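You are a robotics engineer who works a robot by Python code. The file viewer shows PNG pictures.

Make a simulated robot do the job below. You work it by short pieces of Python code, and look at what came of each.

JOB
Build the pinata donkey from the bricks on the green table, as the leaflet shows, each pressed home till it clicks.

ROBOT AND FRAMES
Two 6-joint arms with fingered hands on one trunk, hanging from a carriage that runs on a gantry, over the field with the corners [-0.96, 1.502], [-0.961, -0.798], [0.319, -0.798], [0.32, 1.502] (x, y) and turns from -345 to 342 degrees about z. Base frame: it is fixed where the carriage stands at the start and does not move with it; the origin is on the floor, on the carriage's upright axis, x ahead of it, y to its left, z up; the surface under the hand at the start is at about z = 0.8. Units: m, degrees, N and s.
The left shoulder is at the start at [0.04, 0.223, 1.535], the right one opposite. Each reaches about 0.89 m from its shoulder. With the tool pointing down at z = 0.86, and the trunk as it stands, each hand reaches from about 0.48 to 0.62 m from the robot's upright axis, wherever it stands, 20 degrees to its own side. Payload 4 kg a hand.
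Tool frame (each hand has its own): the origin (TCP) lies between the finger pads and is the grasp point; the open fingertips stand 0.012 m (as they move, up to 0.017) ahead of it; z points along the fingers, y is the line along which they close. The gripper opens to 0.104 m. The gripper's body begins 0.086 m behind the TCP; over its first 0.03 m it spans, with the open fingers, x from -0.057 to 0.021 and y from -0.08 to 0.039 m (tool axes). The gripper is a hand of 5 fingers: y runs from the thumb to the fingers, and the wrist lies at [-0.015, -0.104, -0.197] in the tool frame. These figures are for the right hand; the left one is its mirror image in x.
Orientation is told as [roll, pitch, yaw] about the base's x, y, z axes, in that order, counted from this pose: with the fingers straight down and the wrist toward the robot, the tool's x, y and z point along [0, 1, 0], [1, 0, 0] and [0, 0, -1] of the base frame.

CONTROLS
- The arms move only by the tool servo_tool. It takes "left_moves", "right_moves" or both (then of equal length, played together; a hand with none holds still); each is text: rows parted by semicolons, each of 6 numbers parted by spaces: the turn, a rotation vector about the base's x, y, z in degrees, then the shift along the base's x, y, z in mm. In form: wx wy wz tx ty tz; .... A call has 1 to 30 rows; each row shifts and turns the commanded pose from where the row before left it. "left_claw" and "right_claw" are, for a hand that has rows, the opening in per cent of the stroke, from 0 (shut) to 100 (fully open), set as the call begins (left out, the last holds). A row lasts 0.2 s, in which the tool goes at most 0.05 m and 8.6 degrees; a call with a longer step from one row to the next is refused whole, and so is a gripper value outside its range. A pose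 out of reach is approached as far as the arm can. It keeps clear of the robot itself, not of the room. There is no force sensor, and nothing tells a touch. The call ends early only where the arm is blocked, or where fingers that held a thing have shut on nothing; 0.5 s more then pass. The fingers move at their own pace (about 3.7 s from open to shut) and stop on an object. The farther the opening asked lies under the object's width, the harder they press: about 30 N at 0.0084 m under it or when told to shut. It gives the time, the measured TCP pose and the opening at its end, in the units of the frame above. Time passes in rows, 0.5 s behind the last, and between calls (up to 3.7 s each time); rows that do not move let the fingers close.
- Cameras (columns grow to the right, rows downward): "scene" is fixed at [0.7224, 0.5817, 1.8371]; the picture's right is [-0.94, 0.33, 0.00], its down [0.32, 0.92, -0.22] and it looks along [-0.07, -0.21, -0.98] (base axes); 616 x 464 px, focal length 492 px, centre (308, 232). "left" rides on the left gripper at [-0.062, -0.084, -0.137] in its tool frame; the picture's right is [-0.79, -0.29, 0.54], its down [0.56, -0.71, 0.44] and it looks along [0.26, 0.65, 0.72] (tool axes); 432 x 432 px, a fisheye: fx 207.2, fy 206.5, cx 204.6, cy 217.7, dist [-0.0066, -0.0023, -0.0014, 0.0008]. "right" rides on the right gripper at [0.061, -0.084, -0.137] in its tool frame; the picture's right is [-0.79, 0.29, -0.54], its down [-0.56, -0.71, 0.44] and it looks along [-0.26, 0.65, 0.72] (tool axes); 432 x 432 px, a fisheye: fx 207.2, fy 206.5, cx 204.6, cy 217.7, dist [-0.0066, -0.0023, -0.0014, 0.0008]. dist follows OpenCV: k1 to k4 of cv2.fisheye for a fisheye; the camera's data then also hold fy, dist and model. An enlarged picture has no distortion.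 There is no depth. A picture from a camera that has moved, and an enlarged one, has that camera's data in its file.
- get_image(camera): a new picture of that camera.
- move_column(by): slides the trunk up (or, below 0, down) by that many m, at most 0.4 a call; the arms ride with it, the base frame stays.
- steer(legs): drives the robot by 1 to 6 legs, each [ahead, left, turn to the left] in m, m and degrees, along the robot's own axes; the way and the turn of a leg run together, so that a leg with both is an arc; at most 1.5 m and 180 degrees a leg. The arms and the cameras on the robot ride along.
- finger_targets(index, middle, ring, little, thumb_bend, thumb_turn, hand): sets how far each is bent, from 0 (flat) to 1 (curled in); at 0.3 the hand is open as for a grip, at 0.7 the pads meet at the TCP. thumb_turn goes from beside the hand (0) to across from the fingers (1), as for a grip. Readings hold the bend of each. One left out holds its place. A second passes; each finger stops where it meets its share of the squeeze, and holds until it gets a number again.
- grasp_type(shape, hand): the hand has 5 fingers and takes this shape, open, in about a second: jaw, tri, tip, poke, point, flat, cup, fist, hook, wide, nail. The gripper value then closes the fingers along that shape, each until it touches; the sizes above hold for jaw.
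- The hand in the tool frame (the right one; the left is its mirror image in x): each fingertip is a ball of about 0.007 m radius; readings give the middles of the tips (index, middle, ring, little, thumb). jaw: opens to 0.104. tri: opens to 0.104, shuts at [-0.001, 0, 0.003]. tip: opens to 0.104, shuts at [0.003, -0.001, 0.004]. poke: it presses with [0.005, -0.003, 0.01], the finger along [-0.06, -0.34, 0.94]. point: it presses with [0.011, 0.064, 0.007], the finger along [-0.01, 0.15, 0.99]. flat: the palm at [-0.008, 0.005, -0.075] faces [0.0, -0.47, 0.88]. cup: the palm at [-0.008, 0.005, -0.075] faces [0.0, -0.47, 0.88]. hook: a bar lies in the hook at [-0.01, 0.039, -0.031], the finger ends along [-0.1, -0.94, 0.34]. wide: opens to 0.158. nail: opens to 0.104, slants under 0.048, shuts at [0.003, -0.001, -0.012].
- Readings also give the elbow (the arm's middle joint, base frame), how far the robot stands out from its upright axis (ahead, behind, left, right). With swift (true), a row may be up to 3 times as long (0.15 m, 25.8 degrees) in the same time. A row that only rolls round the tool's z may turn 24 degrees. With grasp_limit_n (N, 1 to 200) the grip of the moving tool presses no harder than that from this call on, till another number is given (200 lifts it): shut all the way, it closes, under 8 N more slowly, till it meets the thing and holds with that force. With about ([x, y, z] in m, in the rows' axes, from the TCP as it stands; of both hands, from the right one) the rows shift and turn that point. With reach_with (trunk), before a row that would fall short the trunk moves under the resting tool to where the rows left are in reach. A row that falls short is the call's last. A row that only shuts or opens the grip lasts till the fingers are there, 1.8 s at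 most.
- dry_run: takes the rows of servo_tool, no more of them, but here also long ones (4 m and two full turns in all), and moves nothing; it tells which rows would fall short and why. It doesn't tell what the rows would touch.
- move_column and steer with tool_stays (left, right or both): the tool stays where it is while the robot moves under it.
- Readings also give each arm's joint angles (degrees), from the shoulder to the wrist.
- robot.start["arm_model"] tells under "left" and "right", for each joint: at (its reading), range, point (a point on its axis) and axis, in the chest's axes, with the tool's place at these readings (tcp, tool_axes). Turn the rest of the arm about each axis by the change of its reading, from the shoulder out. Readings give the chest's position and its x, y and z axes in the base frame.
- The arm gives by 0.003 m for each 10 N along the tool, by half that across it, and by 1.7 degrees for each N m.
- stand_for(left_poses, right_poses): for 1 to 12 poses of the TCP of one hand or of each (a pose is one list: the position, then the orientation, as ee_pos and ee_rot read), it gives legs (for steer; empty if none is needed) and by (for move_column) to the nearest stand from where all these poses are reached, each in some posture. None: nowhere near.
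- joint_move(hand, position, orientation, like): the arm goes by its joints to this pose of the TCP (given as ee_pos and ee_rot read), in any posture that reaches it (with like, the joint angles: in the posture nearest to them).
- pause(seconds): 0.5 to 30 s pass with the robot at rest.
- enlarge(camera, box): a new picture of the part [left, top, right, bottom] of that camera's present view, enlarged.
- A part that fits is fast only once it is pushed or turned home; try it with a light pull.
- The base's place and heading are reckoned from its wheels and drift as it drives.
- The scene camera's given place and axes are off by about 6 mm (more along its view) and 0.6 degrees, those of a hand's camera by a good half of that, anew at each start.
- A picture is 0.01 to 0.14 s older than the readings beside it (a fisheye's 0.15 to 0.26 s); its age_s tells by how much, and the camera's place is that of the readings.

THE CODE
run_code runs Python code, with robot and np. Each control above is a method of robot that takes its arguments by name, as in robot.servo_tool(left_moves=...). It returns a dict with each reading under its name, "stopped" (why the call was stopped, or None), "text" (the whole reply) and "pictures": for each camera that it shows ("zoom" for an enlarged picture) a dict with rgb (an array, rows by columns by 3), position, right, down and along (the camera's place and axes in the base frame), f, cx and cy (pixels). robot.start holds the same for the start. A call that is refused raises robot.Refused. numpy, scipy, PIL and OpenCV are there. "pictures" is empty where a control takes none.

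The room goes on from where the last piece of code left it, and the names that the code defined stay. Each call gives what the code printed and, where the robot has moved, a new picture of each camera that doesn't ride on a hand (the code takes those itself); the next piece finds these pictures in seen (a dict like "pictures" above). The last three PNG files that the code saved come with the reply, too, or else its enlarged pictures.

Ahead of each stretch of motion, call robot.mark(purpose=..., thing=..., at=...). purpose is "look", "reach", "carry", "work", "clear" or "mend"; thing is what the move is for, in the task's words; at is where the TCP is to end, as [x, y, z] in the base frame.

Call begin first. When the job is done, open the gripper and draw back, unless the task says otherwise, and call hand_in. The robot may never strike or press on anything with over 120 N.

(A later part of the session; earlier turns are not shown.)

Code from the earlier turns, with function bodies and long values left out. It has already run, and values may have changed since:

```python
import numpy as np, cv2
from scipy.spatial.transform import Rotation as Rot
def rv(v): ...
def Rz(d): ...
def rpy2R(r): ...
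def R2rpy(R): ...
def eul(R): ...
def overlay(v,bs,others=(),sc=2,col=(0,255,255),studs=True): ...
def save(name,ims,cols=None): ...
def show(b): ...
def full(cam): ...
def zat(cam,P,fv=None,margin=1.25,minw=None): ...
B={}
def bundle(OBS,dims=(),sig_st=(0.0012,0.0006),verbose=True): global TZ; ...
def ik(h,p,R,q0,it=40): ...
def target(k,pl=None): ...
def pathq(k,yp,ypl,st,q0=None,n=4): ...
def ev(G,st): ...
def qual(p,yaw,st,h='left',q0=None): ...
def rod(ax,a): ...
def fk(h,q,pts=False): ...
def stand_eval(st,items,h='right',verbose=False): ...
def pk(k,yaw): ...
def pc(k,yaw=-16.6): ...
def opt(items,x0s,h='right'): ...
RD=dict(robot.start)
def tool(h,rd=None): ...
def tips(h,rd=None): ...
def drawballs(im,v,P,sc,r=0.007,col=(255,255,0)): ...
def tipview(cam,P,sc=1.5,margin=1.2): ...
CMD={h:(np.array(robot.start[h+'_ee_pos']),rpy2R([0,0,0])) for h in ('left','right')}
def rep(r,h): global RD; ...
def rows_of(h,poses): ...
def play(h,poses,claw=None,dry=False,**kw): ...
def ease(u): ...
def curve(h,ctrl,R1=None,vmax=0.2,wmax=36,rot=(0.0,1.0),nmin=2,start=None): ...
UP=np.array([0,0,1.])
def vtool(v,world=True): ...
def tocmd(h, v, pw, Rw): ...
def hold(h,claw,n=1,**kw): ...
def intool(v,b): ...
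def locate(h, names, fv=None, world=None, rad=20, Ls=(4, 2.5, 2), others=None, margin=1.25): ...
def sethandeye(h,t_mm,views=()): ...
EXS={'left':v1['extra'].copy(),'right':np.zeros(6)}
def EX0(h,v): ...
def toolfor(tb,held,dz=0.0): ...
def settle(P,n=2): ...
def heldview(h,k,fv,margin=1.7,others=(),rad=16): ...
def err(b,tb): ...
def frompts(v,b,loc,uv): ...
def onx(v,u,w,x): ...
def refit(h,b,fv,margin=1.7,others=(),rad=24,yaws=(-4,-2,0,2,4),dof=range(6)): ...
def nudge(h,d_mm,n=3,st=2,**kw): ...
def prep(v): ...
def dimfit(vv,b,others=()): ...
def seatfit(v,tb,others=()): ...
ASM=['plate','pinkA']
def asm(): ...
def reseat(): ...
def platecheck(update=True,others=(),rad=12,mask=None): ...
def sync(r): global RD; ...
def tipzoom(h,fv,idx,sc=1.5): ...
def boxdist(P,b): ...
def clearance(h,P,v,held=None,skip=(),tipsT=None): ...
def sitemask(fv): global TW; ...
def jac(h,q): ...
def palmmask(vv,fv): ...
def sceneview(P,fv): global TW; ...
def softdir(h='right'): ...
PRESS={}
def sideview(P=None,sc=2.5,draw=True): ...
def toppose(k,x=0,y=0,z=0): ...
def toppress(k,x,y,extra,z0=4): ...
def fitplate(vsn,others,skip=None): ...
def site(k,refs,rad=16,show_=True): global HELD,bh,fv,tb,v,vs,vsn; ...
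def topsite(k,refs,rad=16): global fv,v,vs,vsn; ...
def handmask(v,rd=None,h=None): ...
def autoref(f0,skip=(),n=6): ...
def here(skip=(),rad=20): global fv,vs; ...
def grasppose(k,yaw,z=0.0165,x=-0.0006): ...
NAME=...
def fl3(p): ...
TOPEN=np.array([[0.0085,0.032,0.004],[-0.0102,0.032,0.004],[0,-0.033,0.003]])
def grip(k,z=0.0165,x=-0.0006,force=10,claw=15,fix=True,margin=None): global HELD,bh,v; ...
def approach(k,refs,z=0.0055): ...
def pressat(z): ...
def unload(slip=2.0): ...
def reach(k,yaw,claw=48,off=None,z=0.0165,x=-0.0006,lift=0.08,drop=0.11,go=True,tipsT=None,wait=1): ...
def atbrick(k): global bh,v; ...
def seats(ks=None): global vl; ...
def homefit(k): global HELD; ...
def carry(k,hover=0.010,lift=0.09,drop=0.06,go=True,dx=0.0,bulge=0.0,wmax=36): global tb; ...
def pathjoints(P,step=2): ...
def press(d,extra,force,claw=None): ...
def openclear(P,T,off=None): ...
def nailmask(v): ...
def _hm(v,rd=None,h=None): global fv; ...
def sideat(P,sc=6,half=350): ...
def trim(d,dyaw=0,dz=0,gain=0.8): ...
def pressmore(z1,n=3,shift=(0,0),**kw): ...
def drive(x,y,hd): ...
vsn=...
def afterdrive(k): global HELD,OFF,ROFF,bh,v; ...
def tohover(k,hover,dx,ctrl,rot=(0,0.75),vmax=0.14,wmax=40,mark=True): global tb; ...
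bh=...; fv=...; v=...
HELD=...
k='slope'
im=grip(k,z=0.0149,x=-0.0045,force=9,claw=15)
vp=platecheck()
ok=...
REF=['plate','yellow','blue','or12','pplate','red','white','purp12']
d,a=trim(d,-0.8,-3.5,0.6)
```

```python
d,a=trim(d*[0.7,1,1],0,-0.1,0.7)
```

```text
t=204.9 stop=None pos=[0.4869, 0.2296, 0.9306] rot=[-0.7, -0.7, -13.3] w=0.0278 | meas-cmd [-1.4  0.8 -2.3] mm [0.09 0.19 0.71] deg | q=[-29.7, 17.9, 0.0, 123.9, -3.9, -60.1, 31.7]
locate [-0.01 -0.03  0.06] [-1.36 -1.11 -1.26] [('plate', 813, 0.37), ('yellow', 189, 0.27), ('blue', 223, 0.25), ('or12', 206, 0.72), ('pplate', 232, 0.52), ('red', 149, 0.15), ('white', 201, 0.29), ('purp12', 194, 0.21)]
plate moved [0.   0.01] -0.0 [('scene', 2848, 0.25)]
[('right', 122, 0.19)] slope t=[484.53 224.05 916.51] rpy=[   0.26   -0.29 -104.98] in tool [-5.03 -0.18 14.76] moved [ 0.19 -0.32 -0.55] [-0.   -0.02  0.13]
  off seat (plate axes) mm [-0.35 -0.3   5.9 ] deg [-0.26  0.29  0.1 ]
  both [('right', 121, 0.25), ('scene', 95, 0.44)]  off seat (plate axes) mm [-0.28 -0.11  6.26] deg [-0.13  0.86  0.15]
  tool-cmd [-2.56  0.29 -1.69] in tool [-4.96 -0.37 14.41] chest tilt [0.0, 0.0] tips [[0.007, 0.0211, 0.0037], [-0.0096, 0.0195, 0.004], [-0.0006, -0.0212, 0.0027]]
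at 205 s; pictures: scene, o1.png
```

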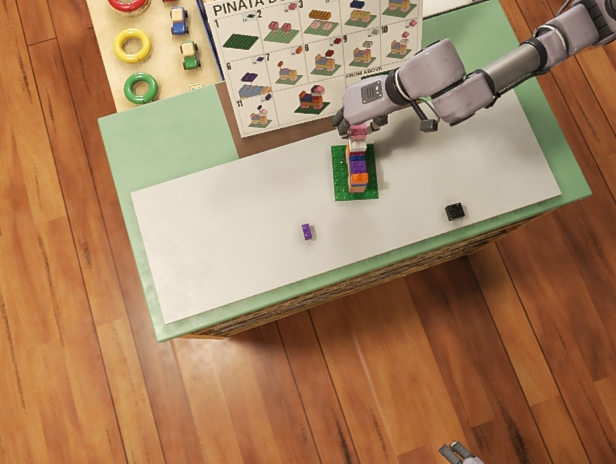

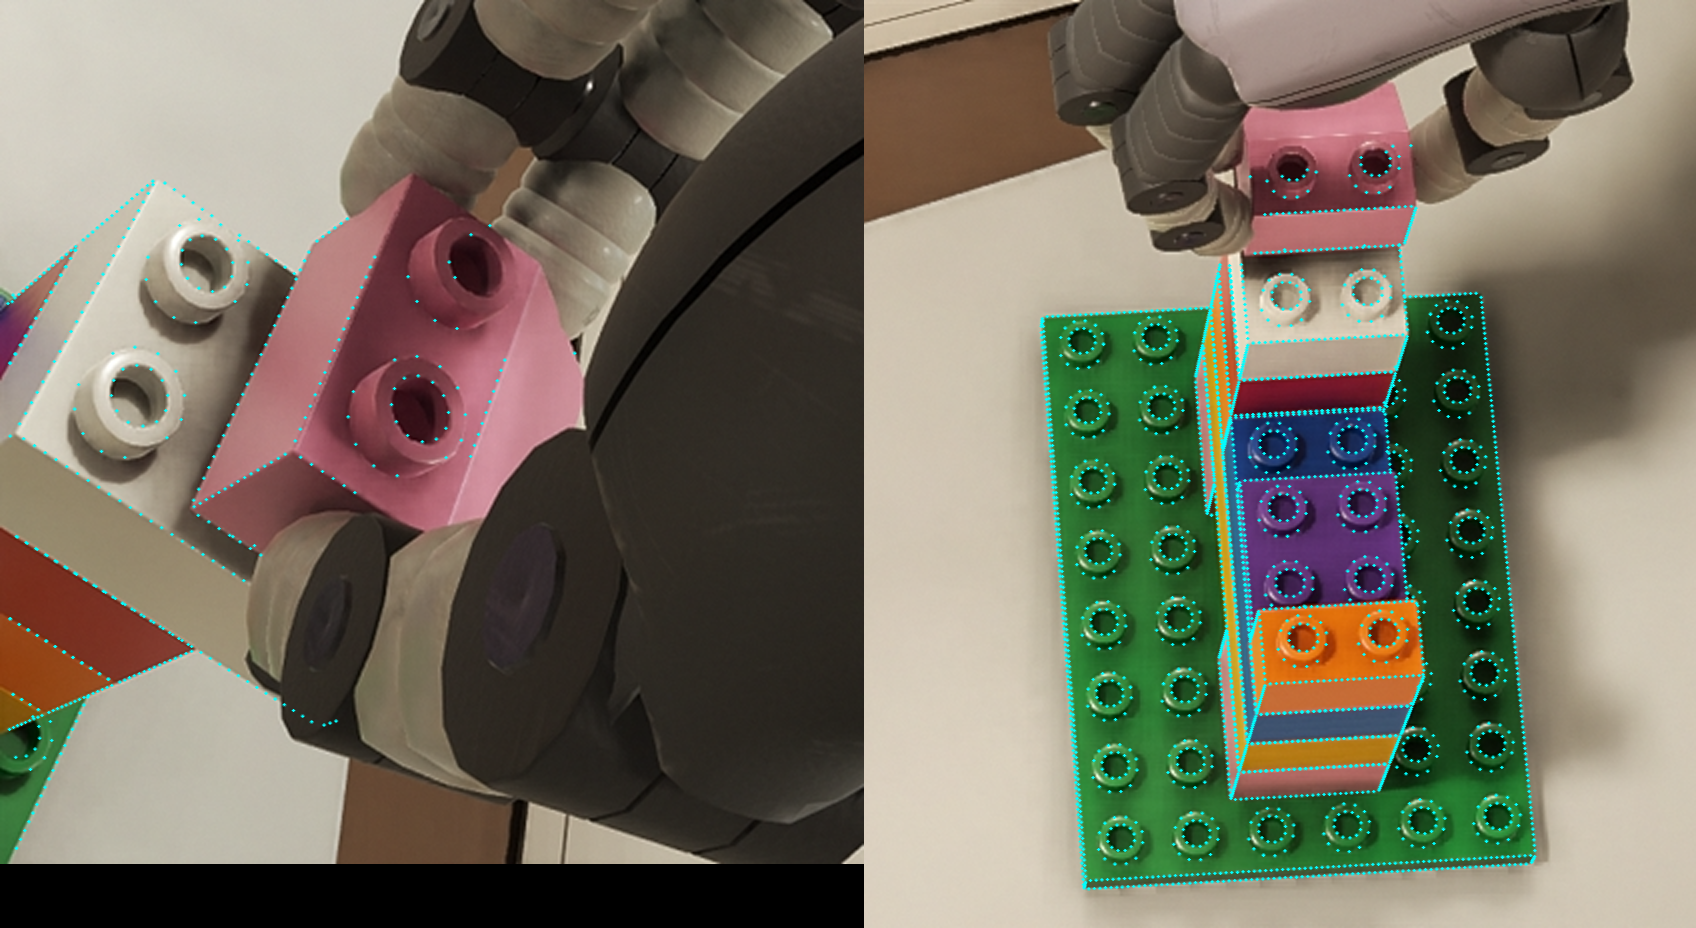

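```python
d,a=trim(np.array([0.55,0.15,0]),0,-2.8,1.0); zc=2.2
if np.hypot(d[0],d[1])<0.55 and max(abs(a))<2:
    r=press(np.array([0,0,zc]),12,20)
    HELD=(HELD[0]-[0,0,0.0015],HELD[1]); d,a=site(k,REF); d,a=homefit(k)
    save('o1.png',[overlay(v,[B[k]]+asm()),overlay(vsn,[B[k]]+asm())[:,200:1032]])
```

```text
t=205.6 stop=None pos=[0.4868, 0.2301, 0.9299] rot=[-0.7, -0.7, -13.3] w=0.0278 | meas-cmd [-1.5  1.8 -0.2] mm [0.09 0.19 0.71] deg | q=[-29.6, 18.2, 0.0, 123.5, -3.7, -59.7, 31.9]
locate [-0.11 -0.1   0.03] [-2.36 -1.39 -1.94] [('plate', 809, 0.47), ('yellow', 189, 0.28), ('blue', 223, 0.24), ('or12', 207, 0.71), ('pplate', 234, 0.56), ('red', 149, 0.28), ('white', 202, 0.24), ('purp12', 194, 0.21)]
plate moved [0. 0.] 0.0 [('scene', 2857, 0.25)]
[('right', 121, 0.22)] slope t=[485.36 223.18 914.4 ] rpy=[   0.02    0.28 -105.11] in tool [-4.93 -0.03 15.05] moved [0.03 0.34 0.64] [0.04 1.15 0.17]
  off seat (plate axes) mm [-0.97 -1.33  3.8 ] deg [-0.02 -0.28 -0.04]
  both [('right', 121, 0.27), ('scene', 107, 0.17)]  off seat (plate axes) mm [-0.91 -1.2   4.09] deg [-0.07 -0.21  0.  ]
  tool-cmd [-1.9  -0.06 -0.71] in tool [-4.87 -0.15 14.75] chest tilt [0.0, 0.0] tips [[0.007, 0.0211, 0.0037], [-0.0096, 0.0195, 0.004], [-0.0006, -0.0212, 0.0027]]
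at 206 s; pictures: scene, o1.png
```

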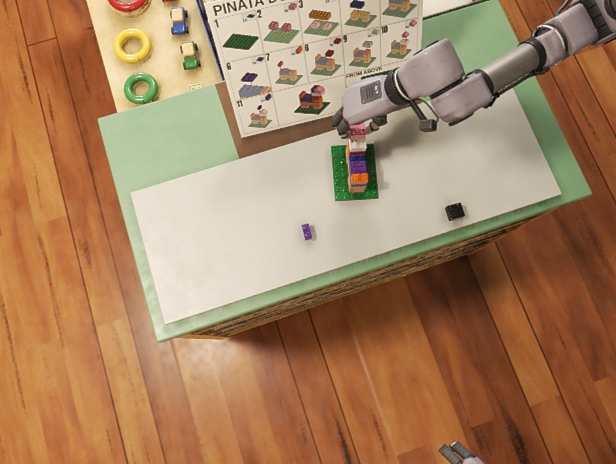

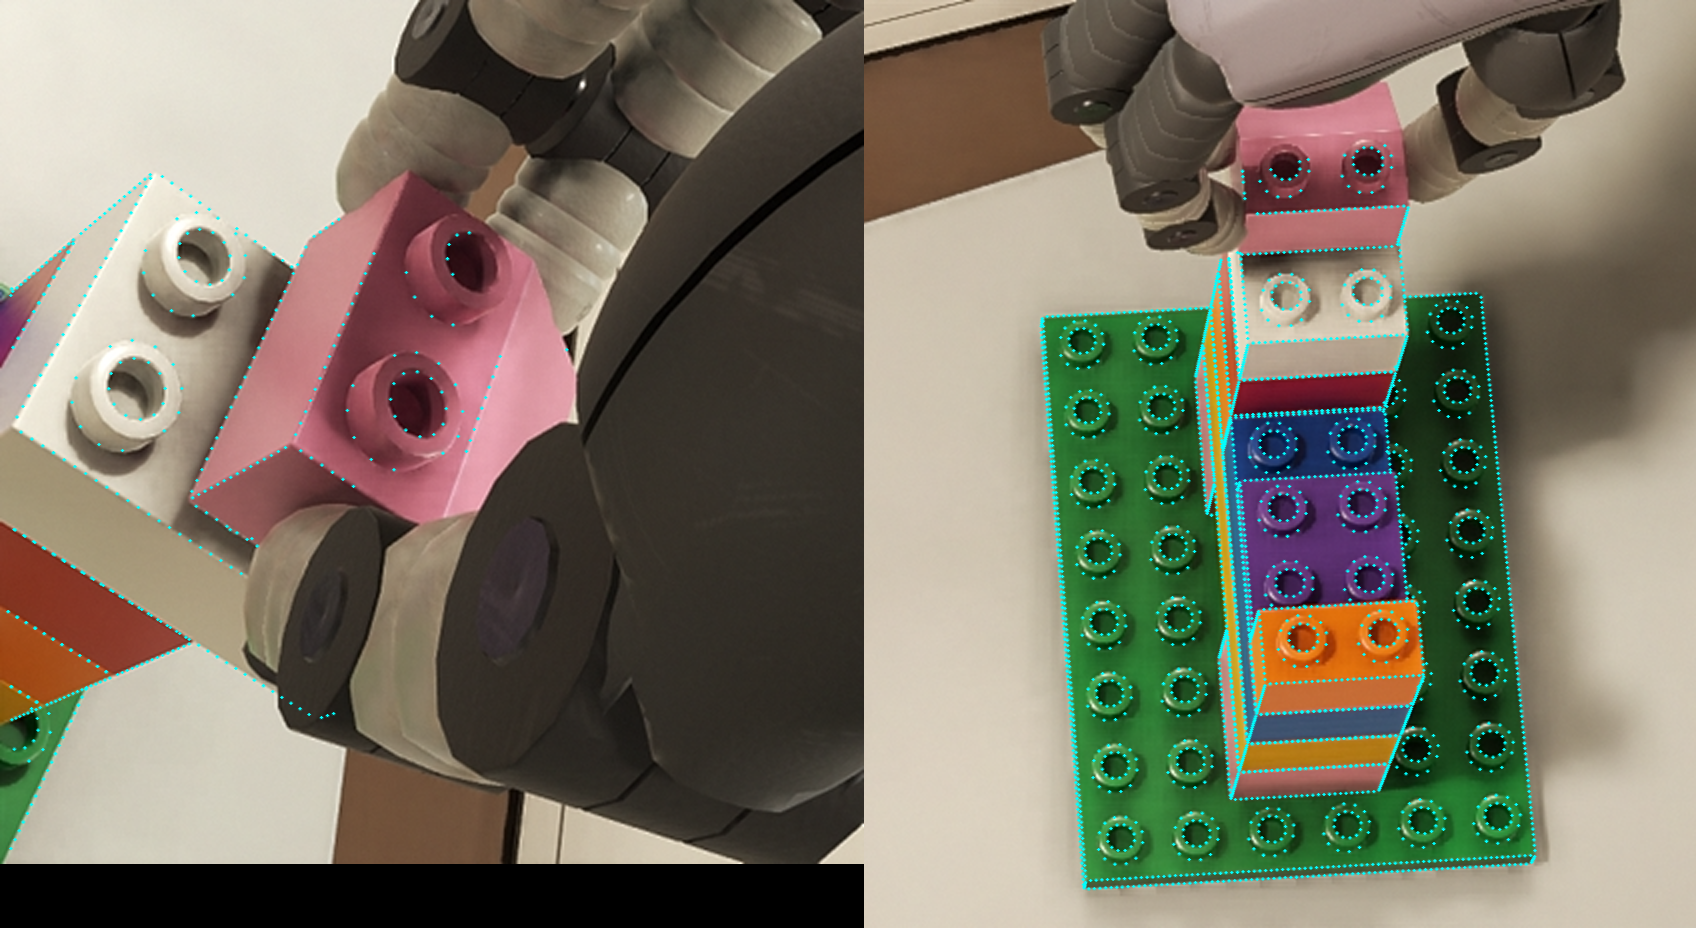

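```python
d,a=trim(d*[0.5,0.75,1],0,-0.2,1.0)
if np.hypot(d[0],d[1])<0.55 and max(abs(a))<2 and d[2]<3.8:
    r=press(np.array([0,0,2.4]),12,20)
    HELD=(HELD[0]-[0,0,0.0015],HELD[1]); d,a=site(k,REF); d,a=homefit(k)
    save('o1.png',[overlay(v,[B[k]]+asm()),overlay(vsn,[B[k]]+asm())[:,200:1032]])
```

```text
t=206.3 stop=None pos=[0.4845, 0.2305, 0.93] rot=[-0.7, -0.7, -13.3] w=0.0278 | meas-cmd [-3.   1.6  0.1] mm [0.09 0.19 0.71] deg | q=[-29.6, 17.8, 0.0, 123.6, -3.9, -59.7, 31.6]
locate [-0.06  0.03  0.09] [-1.56 -1.91 -0.7 ] [('plate', 812, 0.34), ('yellow', 189, 0.24), ('blue', 223, 0.3), ('or12', 205, 0.73), ('pplate', 233, 0.56), ('red', 149, 0.21), ('white', 196, 0.25), ('purp12', 192, 0.18)]
plate moved [-0. -0.] 0.0 [('scene', 2847, 0.26)]
[('right', 120, 0.21)] slope t=[484.49 224.19 914.49] rpy=[   0.19   -0.2  -105.02] in tool [-5.03 -0.13 14.8 ] moved [-0.16  0.01  0.05] [-0.11 -0.48 -0.05]
  off seat (plate axes) mm [-0.22 -0.23  3.89] deg [-0.19  0.2   0.06]
  both [('right', 121, 0.19), ('scene', 101, 0.18)]  off seat (plate axes) mm [-0.2  -0.18  3.97] deg [-0.13  0.32  0.1 ]
  tool-cmd [-1.89  0.33 -0.66] in tool [-5.02 -0.18 14.72] chest tilt [0.0, -0.0001] tips [[0.007, 0.0211, 0.0037], [-0.0096, 0.0195, 0.004], [-0.0006, -0.0212, 0.0027]]
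at 206 s; pictures: scene, o1.png
```

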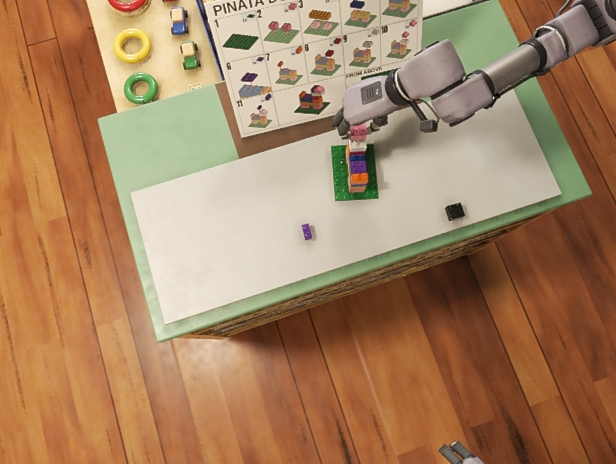

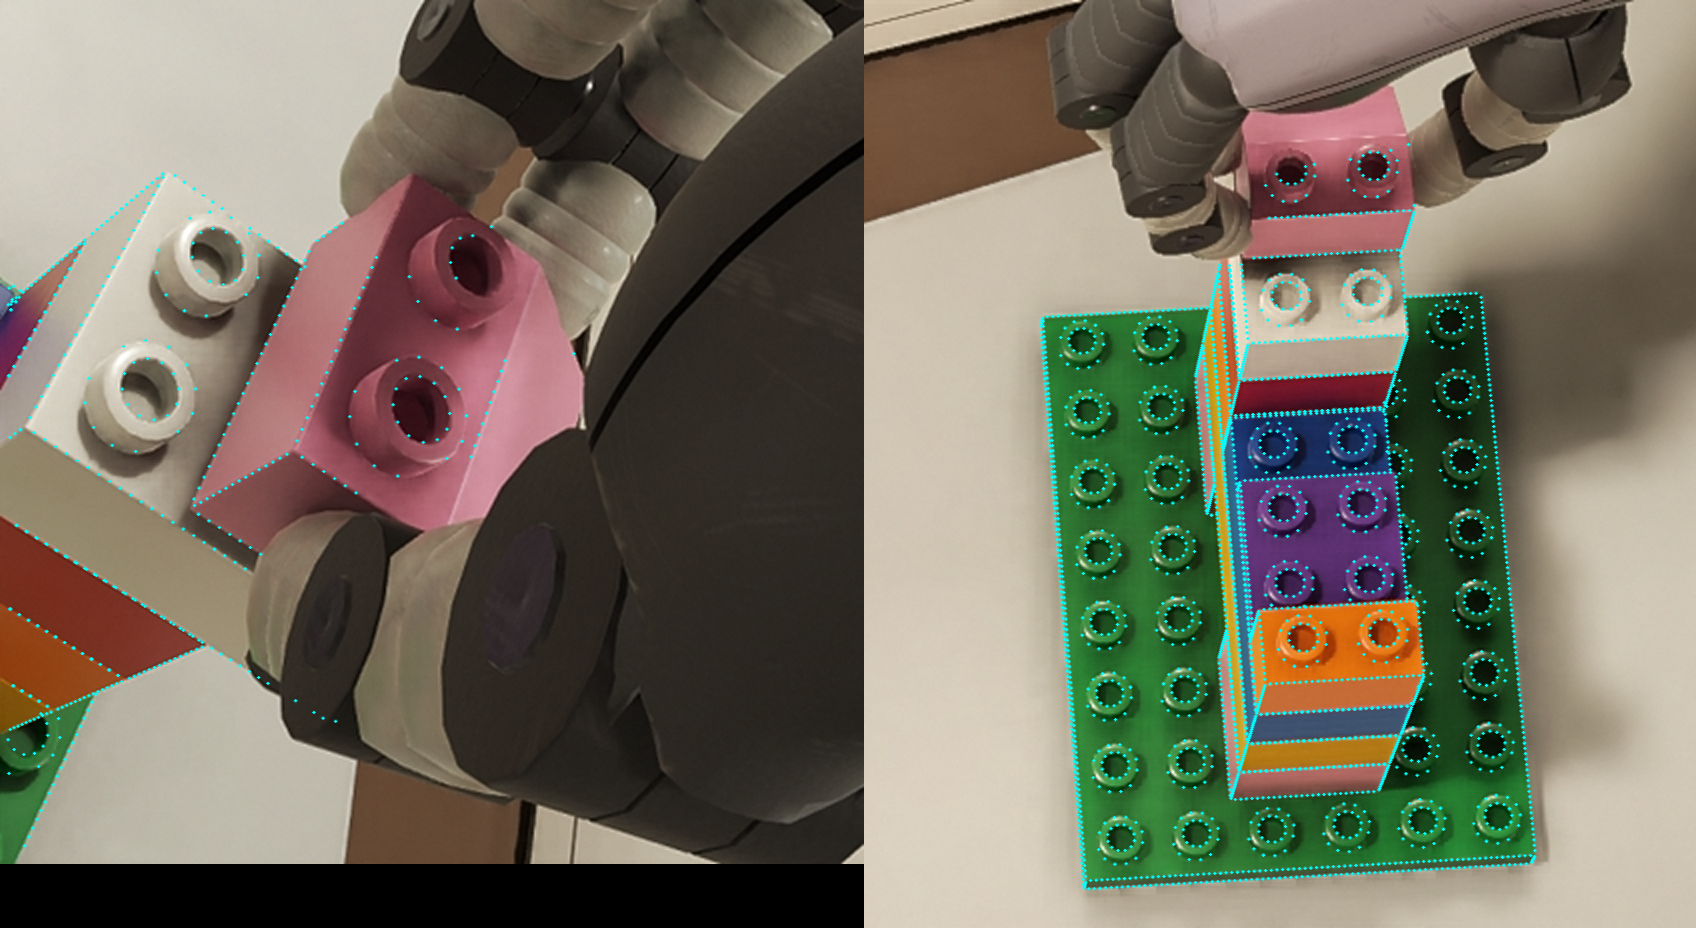

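```python
r=press(np.array([0,0,2.8]),12,20)
HELD=(HELD[0]-[0,0,0.0015],HELD[1]); d,a=site(k,REF); d,a=homefit(k)
save('o1.png',[overlay(v,[B[k]]+asm()),overlay(vsn,[B[k]]+asm())[:,200:1032]])
```

```text
t=207.8 stop=None pos=[0.4851, 0.2311, 0.9236] rot=[-0.7, -1.3, -13.1] w=0.0268 | meas-cmd [3.6 0.7 8.5] mm [-0.05 -0.39  0.91] deg | q=[-30.2, 16.8, 0.0, 122.5, -4.9, -57.5, 31.4]
locate [-0.05  0.09  0.06] [-0.54 -1.65  0.17] [('plate', 770, 0.33), ('yellow', 189, 0.34), ('blue', 222, 0.29), ('or12', 206, 0.63), ('pplate', 233, 0.6), ('red', 149, 0.19), ('white', 184, 0.24), ('purp12', 194, 0.13)]
plate moved [-0.13  0.05] -0.03 [('scene', 2840, 0.3)]
[('right', 92, 0.17)] slope t=[484.38 224.2  910.1 ] rpy=[   0.36    0.41 -104.76] in tool [-5.28  0.43 13.62] moved [-0.27  0.62  0.4 ] [ 0.35  0.81 -0.13]
  off seat (plate axes) mm [-0.25 -0.29 -0.51] deg [-0.36 -0.41  0.34]
  both [('right', 115, 0.17), ('scene', 97, 0.22)]  off seat (plate axes) mm [-0.1   0.02  0.08] deg [-0.38 -0.04  0.34]
  tool-cmd [ 3.36 -0.68  8.53] in tool [-5.13  0.14 13.02] chest tilt [0.001, -0.0009] tips [[0.0071, 0.0208, 0.0037], [-0.0101, 0.0196, 0.0031], [-0.0009, -0.0208, 0.0011]]
HOME? [('right', 115, 0.18), ('scene', 97, 0.23)]  off seat (plate axes) mm [-0.1   0.02  0.09] deg [-0.37 -0.02  0.34]
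  in tool [-5.13  0.14 13.01]
at 208 s; pictures: scene, o1.png
```

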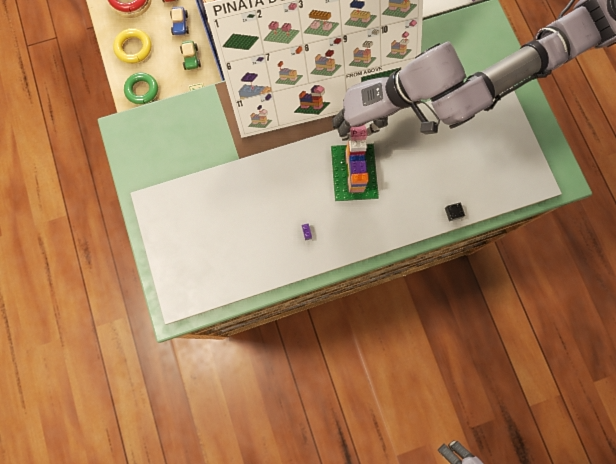

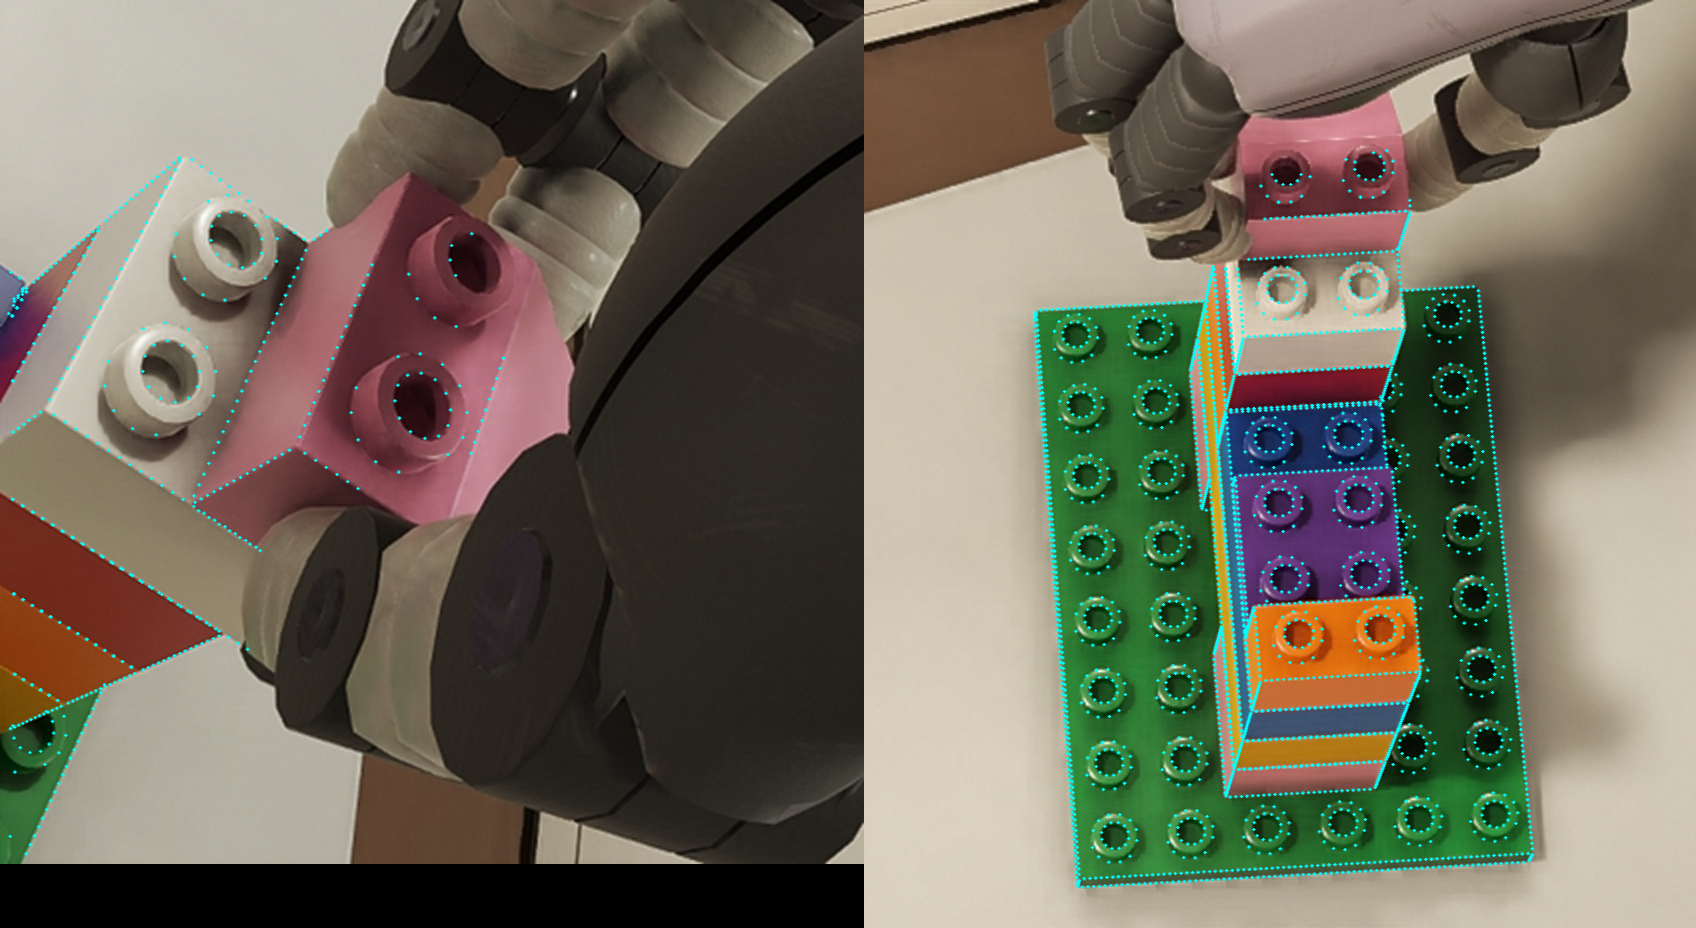

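```python
robot.mark(purpose='clear',thing=NAME[k],at=fl3(PRESS['seat']+np.array([0.07,0.055,0.03])))
r=unload(1.5); ASM.append(k); reseat()
k='purp12'; B[k].R=Rz(180)@B[k].R; print(B[k].nx,B[k].ny,show(B[k]),NAME[k])
p0=CMD['right'][0]; pm=p0+[0.075,0.06,0.03]
P=[CMD['right']]*3+curve('right',[p0+UP*0.05,p0+UP*0.055+[0.02,0.01,0],pm],rpy2R([0,0,15]),vmax=0.2,rot=(0.3,1))
t=play('right',P,dry=True); print(t.split('\n')[0],len(P)); c=openclear(P,TOPEN); pathjoints(P,3)
if t.startswith('every') and c>2:
    play('right',P,claw=48)
    YP=eul(B[k].R)[2]-100; robot.mark(purpose='reach',thing=NAME[k],at=fl3(grasppose(k,YP,0.016,0.0035)[0]))
    r=robot.grasp_type(shape='tip',hand='right'); rep(r,'right'); print(r['right_fingertips'])
    vp=platecheck(); here(); print('tool-cmd',(vtool(fv)[0]-CMD['right'][0])*1000)
    vq=zat('right',np.concatenate([B[n].corners() for n in ('slope','white','red','orange')]),fv,1.1); vq['extra']=fv['extra']
    save('o1.png',[overlay(vq,[]),overlay(vp,asm())[:,200:1032]])
```

```text
t=209.4 stop=None pos=[0.4863, 0.2292, 0.925] rot=[-0.7, -0.8, -13.2] w=0.0264 | meas-cmd [-1.2  0.3 -0.6] mm [0.06 0.1  0.81] deg | q=[-29.4, 17.7, 0.0, 122.7, -3.9, -59.1, 31.5]
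1 2 purp12 t=[640.22 367.35 808.71] rpy=[  0.     0.   175.74] purple 1x2 brick
every row is in reach 13
clear {'slope': 8.3, 'white': 9.4}
1 [0.488 0.229 0.926] [-29.  18.   0. 123.  -4. -59.  32.] 0.0 0.1
4 [0.488 0.229 0.929] [-29.  18.   0. 123.  -4. -60.  32.] 0.0 0.098
7 [0.499 0.237 0.966] [-27.  19.   0. 129.  -2. -67.  30.] 0.0 0.082
10 [0.544 0.272 0.964] [-17.  16.   0. 125.  10. -70.  10.] 0.0 0.093
13 [0.563 0.289 0.956] [-13.  16.   0. 121.  18. -70.  -2.] 0.0001 0.099
t=213.4 stop=None pos=[0.5626, 0.2884, 0.9565] rot=[0.0, 0.4, 15.7] w=0.0500 | meas-cmd [ 0.1 -0.5  0.9] mm [-0.11  0.39  0.7 ] deg | q=[-12.9, 16.7, 0.0, 121.4, 18.9, -70.7, -2.9]
t=214.3 stop=None pos=[0.5623, 0.288, 0.9566] rot=[0.1, 0.4, 15.8] w=0.1017 | meas-cmd [-0.2 -0.9  1. ] mm [-0.01  0.41  0.8 ] deg | q=[-12.9, 16.7, 0.0, 121.4, 18.9, -70.6, -2.8]
[[0.0105, 0.0538, 0.0036], [-0.0096, -0.0036, -0.0431], [-0.0264, -0.0074, -0.0547], [-0.0419, -0.0096, -0.0623], [0.0004, -0.0589, 0.002]]
plate moved [ 0.84 -1.51] 0.38 [('scene', 1112, 0.23)]
locate [-0.1   0.14 -0.04] [-1.15 -0.49 -1.41] [('slope', 270, 0.4), ('white', 210, 0.28), ('or12', 166, 0.33), ('pplate', 233, 0.41), ('red', 149, 0.38), ('blue', 222, 0.21)]
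tool-cmd [-0.9224 -1.1626 -0.3957]
at 214 s; pictures: scene, o1.png
```

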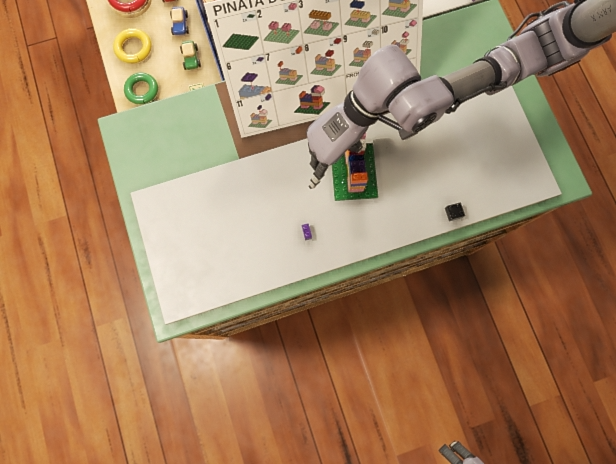

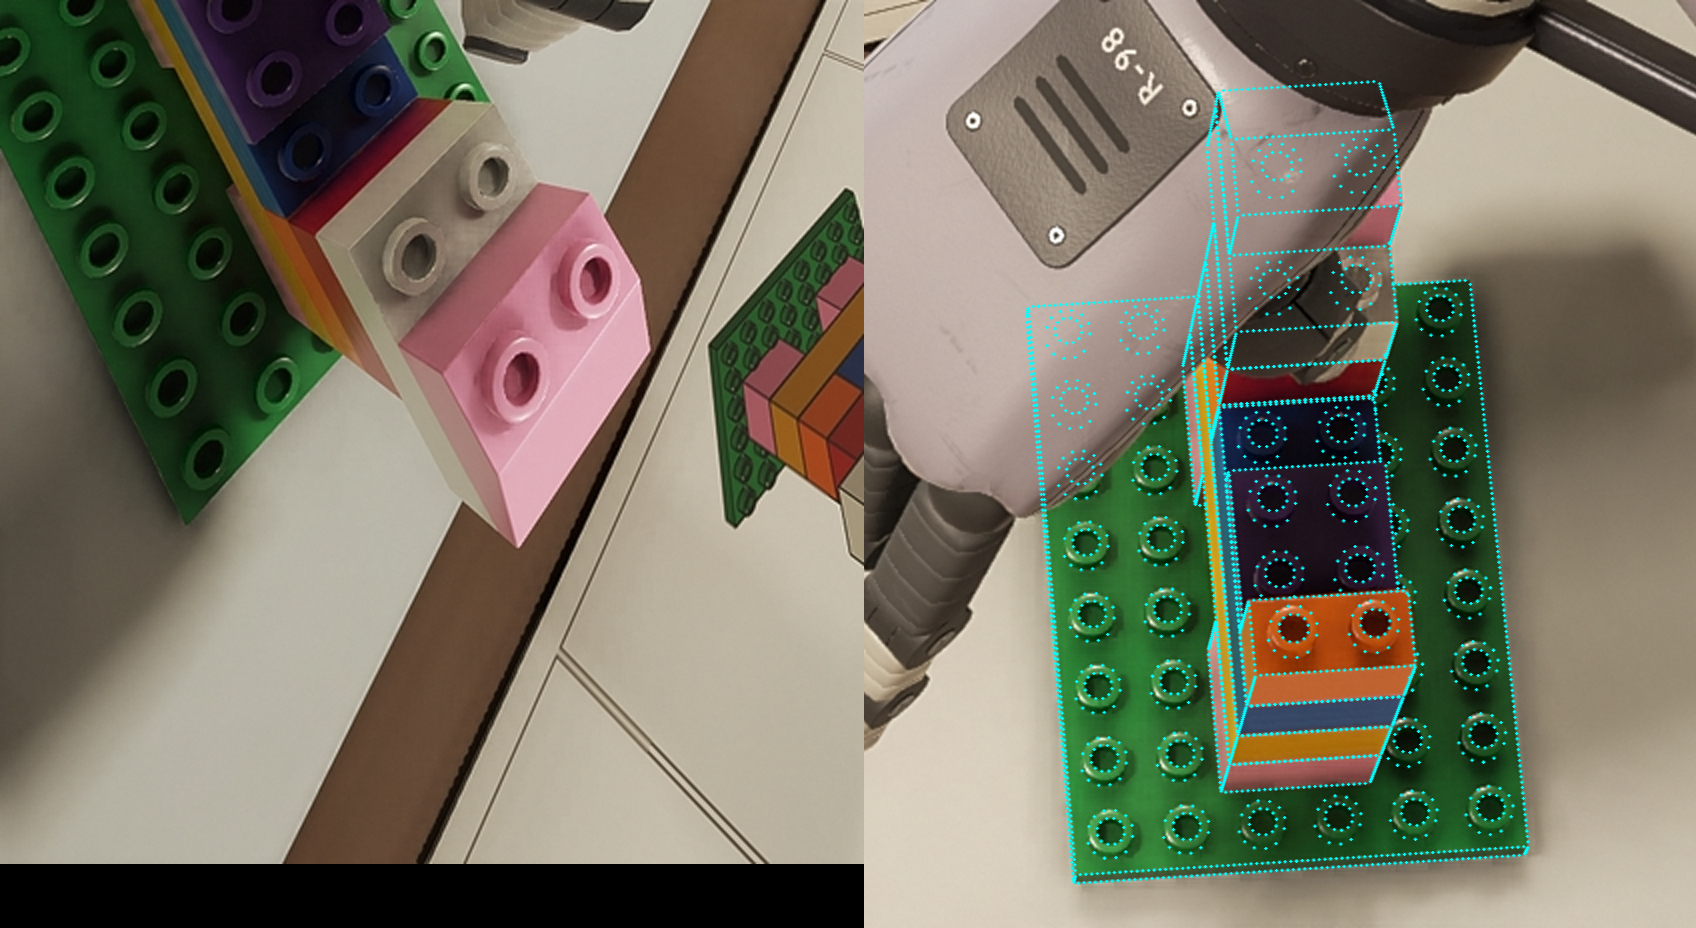

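```python
OFF=np.array([-1.3,0.8,-1.8])/1000; ROFF=rv(np.radians([-0.2,0.35,0.5]))
pw,Rw=grasppose(k,YP,0.0155,0.0035); pg=pw-OFF; Rg=ROFF.T@Rw; p0=CMD['right'][0]
P=curve('right',[np.r_[(p0[:2]*0.4+pg[:2]*0.6),p0[2]],pg+UP*0.09,pg+UP*0.04,pg],Rg,vmax=0.2,rot=(0,0.75),wmax=40)
t=play('right',P,dry=True); print(t.split('\n')[0],len(P)); pathjoints(P,3)
TT=np.array([[0.0083,0.030,0.0045],[0,-0.033,0.004]]); c1=openclear([CMD['right']]+P[:8],np.array(RD['right_fingertips'])); c2=openclear(P[6:],TT)
print('camera',min(boxdist(np.array([[0.061,-0.084,-0.137]])@R.T+p,g).min() for p,R in P for g in asm()))
if t.startswith('every') and min(c1,c2)>2:
    r=play('right',settle(P,2),claw=48); print(r['right_fingertips'])
    f0=full('right'); f0['extra']=EXS['right']; print(autoref(f0,()))
    save('o1.png',[atbrick(k)])
```

```text
every row is in reach 16
1 [0.564 0.29  0.956] [-13.  16.   0. 121.  19. -70.  -3.] 0.0 0.099
4 [0.583 0.308 0.953] [ -7.  17.   0. 117.  29. -73. -18.] 0.0 0.104
7 [0.617 0.339 0.932] [  4.  14.   0. 105.  41. -81. -43.] 0.0 0.123
10 [0.64  0.361 0.886] [ 13.  10.   0.  86.  44. -84. -67.] 0.0 0.131
13 [0.645 0.366 0.843] [ 17.   9.   0.  74.  44. -81. -77.] 0.0 0.11
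16 [0.645 0.366 0.826] [ 17.   8.   0.  70.  44. -78. -79.] 0.0 0.103
clear {}
clear {'purp12': 6.6}
camera 0.07792504894235912
t=218.0 stop=None pos=[0.6442, 0.3655, 0.8252] rot=[-0.3, -0.3, 76.0] w=0.0504 | meas-cmd [-0.7 -0.2 -0.8] mm [ 0.02 -0.02  0.76] deg | q=[17.7, 8.2, 0.0, 69.1, 44.3, -78.4, -79.8]
[[0.0088, 0.0308, 0.0043], [-0.0104, -0.0035, -0.047], [-0.0257, -0.0062, -0.0553], [-0.0419, -0.0096, -0.0623], [0.0005, -0.0331, 0.0035]]
['purp12']
locate [-0.21  0.27 -0.05] [-1.34 -0.06  1.02] [('purp12', 204, 0.23)]
[('right', 202, 0.16)] purp12 t=[640.23 367.36 808.77] rpy=[ -0.11   0.14 175.77] in tool [ 3.73  0.26 16.06] | tool-cmd [-1.13  0.51 -1.18]
tool rpy [-0.0146  0.0032 75.8245]
at 218 s; pictures: scene, o1.png
```

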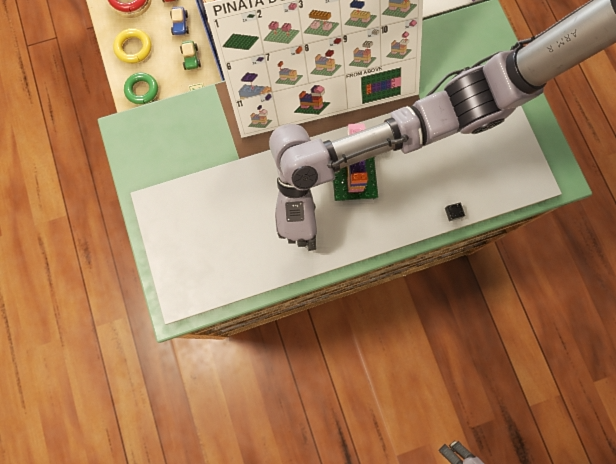

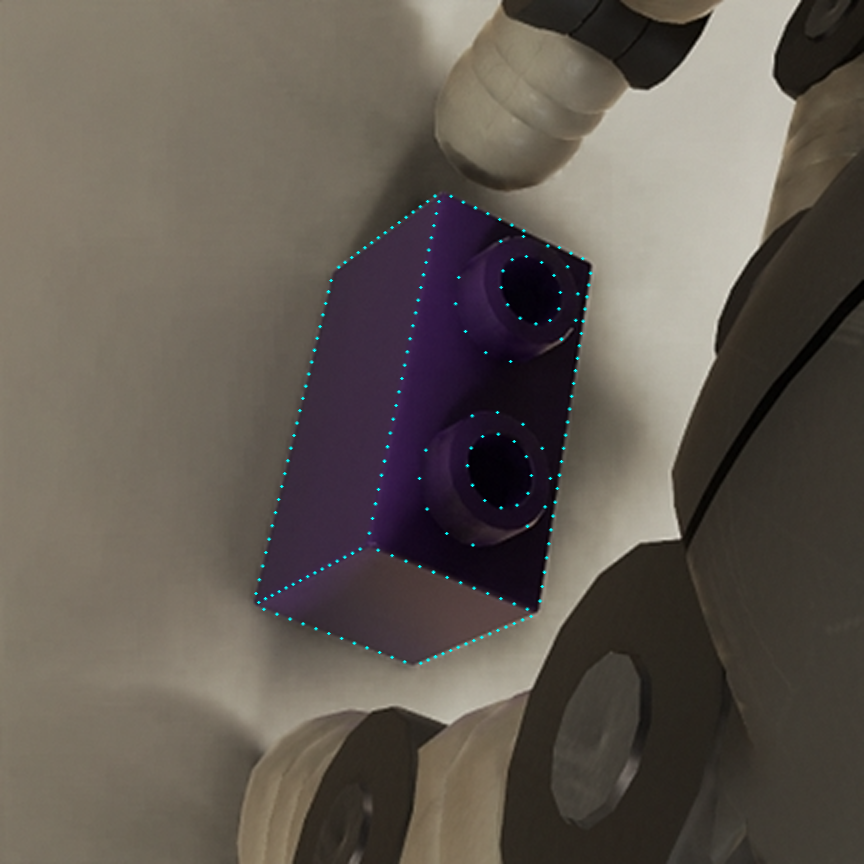

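```python
c=CMD['right']; r=play('right',[(c[0]-UP*0.0005,c[1])]*7,claw=15,grasp_limit_n=8); print(r['right_fingertips'])
fv=full('right'); fv['extra']=EXS['right']; v=refit('right',bh,fv,margin=1.7,rad=20); HELD=intool(v,bh); B[k]=bh.copy()
tb=target(k); print(R2rpy(toolfor(tb,HELD)[1])); T=np.array(r['right_fingertips'])[[0,4]]; print('tips in brick',((T-HELD[0])@HELD[1]*1000).round(1))
save('o1.png',[overlay(v,[bh])])
```

```text
t=220.4 stop=None pos=[0.6447, 0.3663, 0.8224] rot=[-0.3, -0.3, 76.0] w=0.0259 | meas-cmd [-0.2  0.6 -3.1] mm [ 0.02 -0.02  0.76] deg | q=[17.8, 8.1, 0.0, 68.8, 44.2, -78.2, -79.9]
[[0.0074, 0.0189, 0.0039], [-0.0106, -0.0031, -0.0587], [-0.0267, -0.0039, -0.0657], [-0.0428, -0.0074, -0.0697], [-0.0002, -0.021, 0.0031]]
[('right', 127, 0.14)] purp12 t=[642.27 364.82 809.17] rpy=[  0.64  -0.75 178.15] in tool [ 2.29 -0.64 15.36] | tool-cmd [-0.23 -0.79 -0.99]
[ -0.5072  -0.6449 -27.1373]
tips in brick [[  0.9 -20.1  11.6]
 [  2.1  20.5  12. ]]
at 220 s; pictures: scene, o1.png
```

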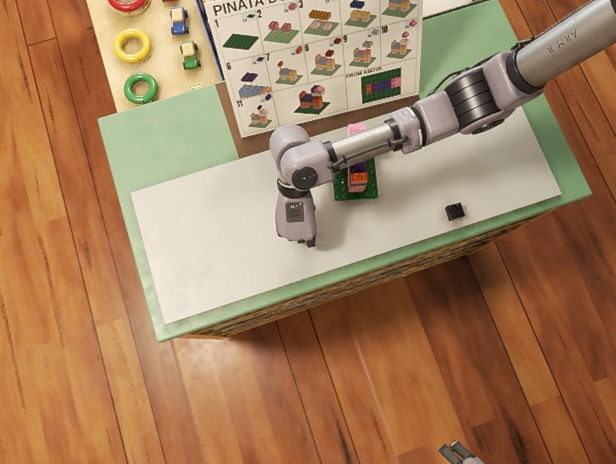

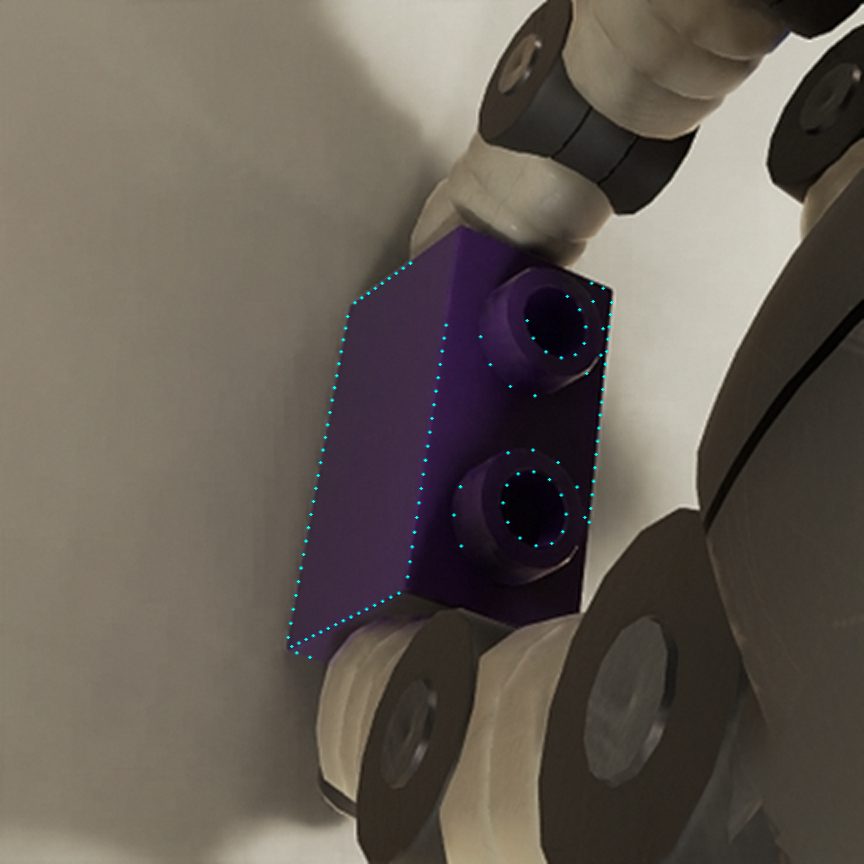

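```python
OFF=np.array([-2.5,0.2,-1.8])/1000; ROFF=rv(np.radians([0.15,0.2,0.7])); ex=B['plate'].R[:,0]
ok=tohover(k,0.011,0.005,lambda p0,ph:[p0+UP*0.11,ph+UP*0.035+(p0-ph)*[.5,.5,0],ph+UP*0.035+ex*0.012,ph+UP*0.015+ex*0.003],rot=(0.05,0.85),vmax=0.15,wmax=42)
REF=['plate','yellow','blue','or12','pplate','red','white']
if ok: d,a=site(k,REF)
```

```text
clearance mm {'slope': 5.2, 'white': 7.5}
every row is in reach [ -0.5479  -0.8915 -27.8368] 25
1 [0.645 0.366 0.827] [ 17.   8.   0.  70.  44. -78. -79.] 0.0001 0.103
4 [0.644 0.365 0.843] [ 15.   9.   0.  77.  43. -78. -72.] 0.0 0.115
7 [0.638 0.36  0.875] [  8.   9.   0.  90.  38. -75. -54.] 0.0 0.135
10 [0.619 0.346 0.913] [ -0.   7.   0. 105.  25. -71. -29.] 0.0 0.126
13 [0.585 0.321 0.943] [ -8.   4.   0. 116.   6. -70.  -4.] 0.0 0.115
16 [0.547 0.293 0.959] [-14.   1.   0. 122.  -9. -71.  16.] 0.0 0.107
19 [0.514 0.268 0.96 ] [-19.   1.   0. 125. -17. -72.  30.] 0.0 0.103
22 [0.496 0.252 0.948] [-23.   4.   0. 124. -18. -70.  36.] 0.0001 0.104
25 [0.495 0.249 0.939] [-24.   5.   0. 123. -18. -68.  37.] 0.0 0.107
t=226.1 stop=None pos=[0.4942, 0.2487, 0.9385] rot=[-0.4, -0.6, -27.1] w=0.0254 | meas-cmd [-0.4  0.1 -0.3] mm [0.27 0.19 0.74] deg | q=[-24.1, 5.1, 0.0, 122.9, -17.2, -67.8, 36.4]
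locate [-0.18  0.19  0.05] [-0.25 -1.1  -1.59] [('plate', 942, 0.37), ('yellow', 214, 0.19), ('blue', 246, 0.29), ('or12', 166, 0.43), ('pplate', 211, 0.49), ('red', 124, 0.41), ('white', 72, 0.19)]
plate moved [-0.08 -0.01] 0.02 [('scene', 2636, 0.28)]
[('right', 131, 0.13)] purp12 t=[494.34 252.63 922.26] rpy=[-0.36  0.2  72.99] in tool [ 3.07 -0.86 15.32] moved [ 0.78 -0.23 -0.04] [-0.46 -0.02  2.3 ]
  off seat (plate axes) mm [ 7.05 -1.25 11.65] deg [-0.36  0.2  -2.31]
  both [('right', 133, 0.17), ('scene', 130, 0.88)]  off seat (plate axes) mm [ 7.33 -0.85 12.25] deg [-0.09  0.27 -2.39]
  tool-cmd [-0.97  1.08 -1.18] in tool [ 3.26 -1.31 14.71] chest tilt [0.0, 0.0] tips [[0.0078, 0.0182, 0.0035], [-0.0106, -0.0031, -0.0587], [0.0001, -0.0232, 0.0032]]
at 226 s; pictures: scene, o1.png
```

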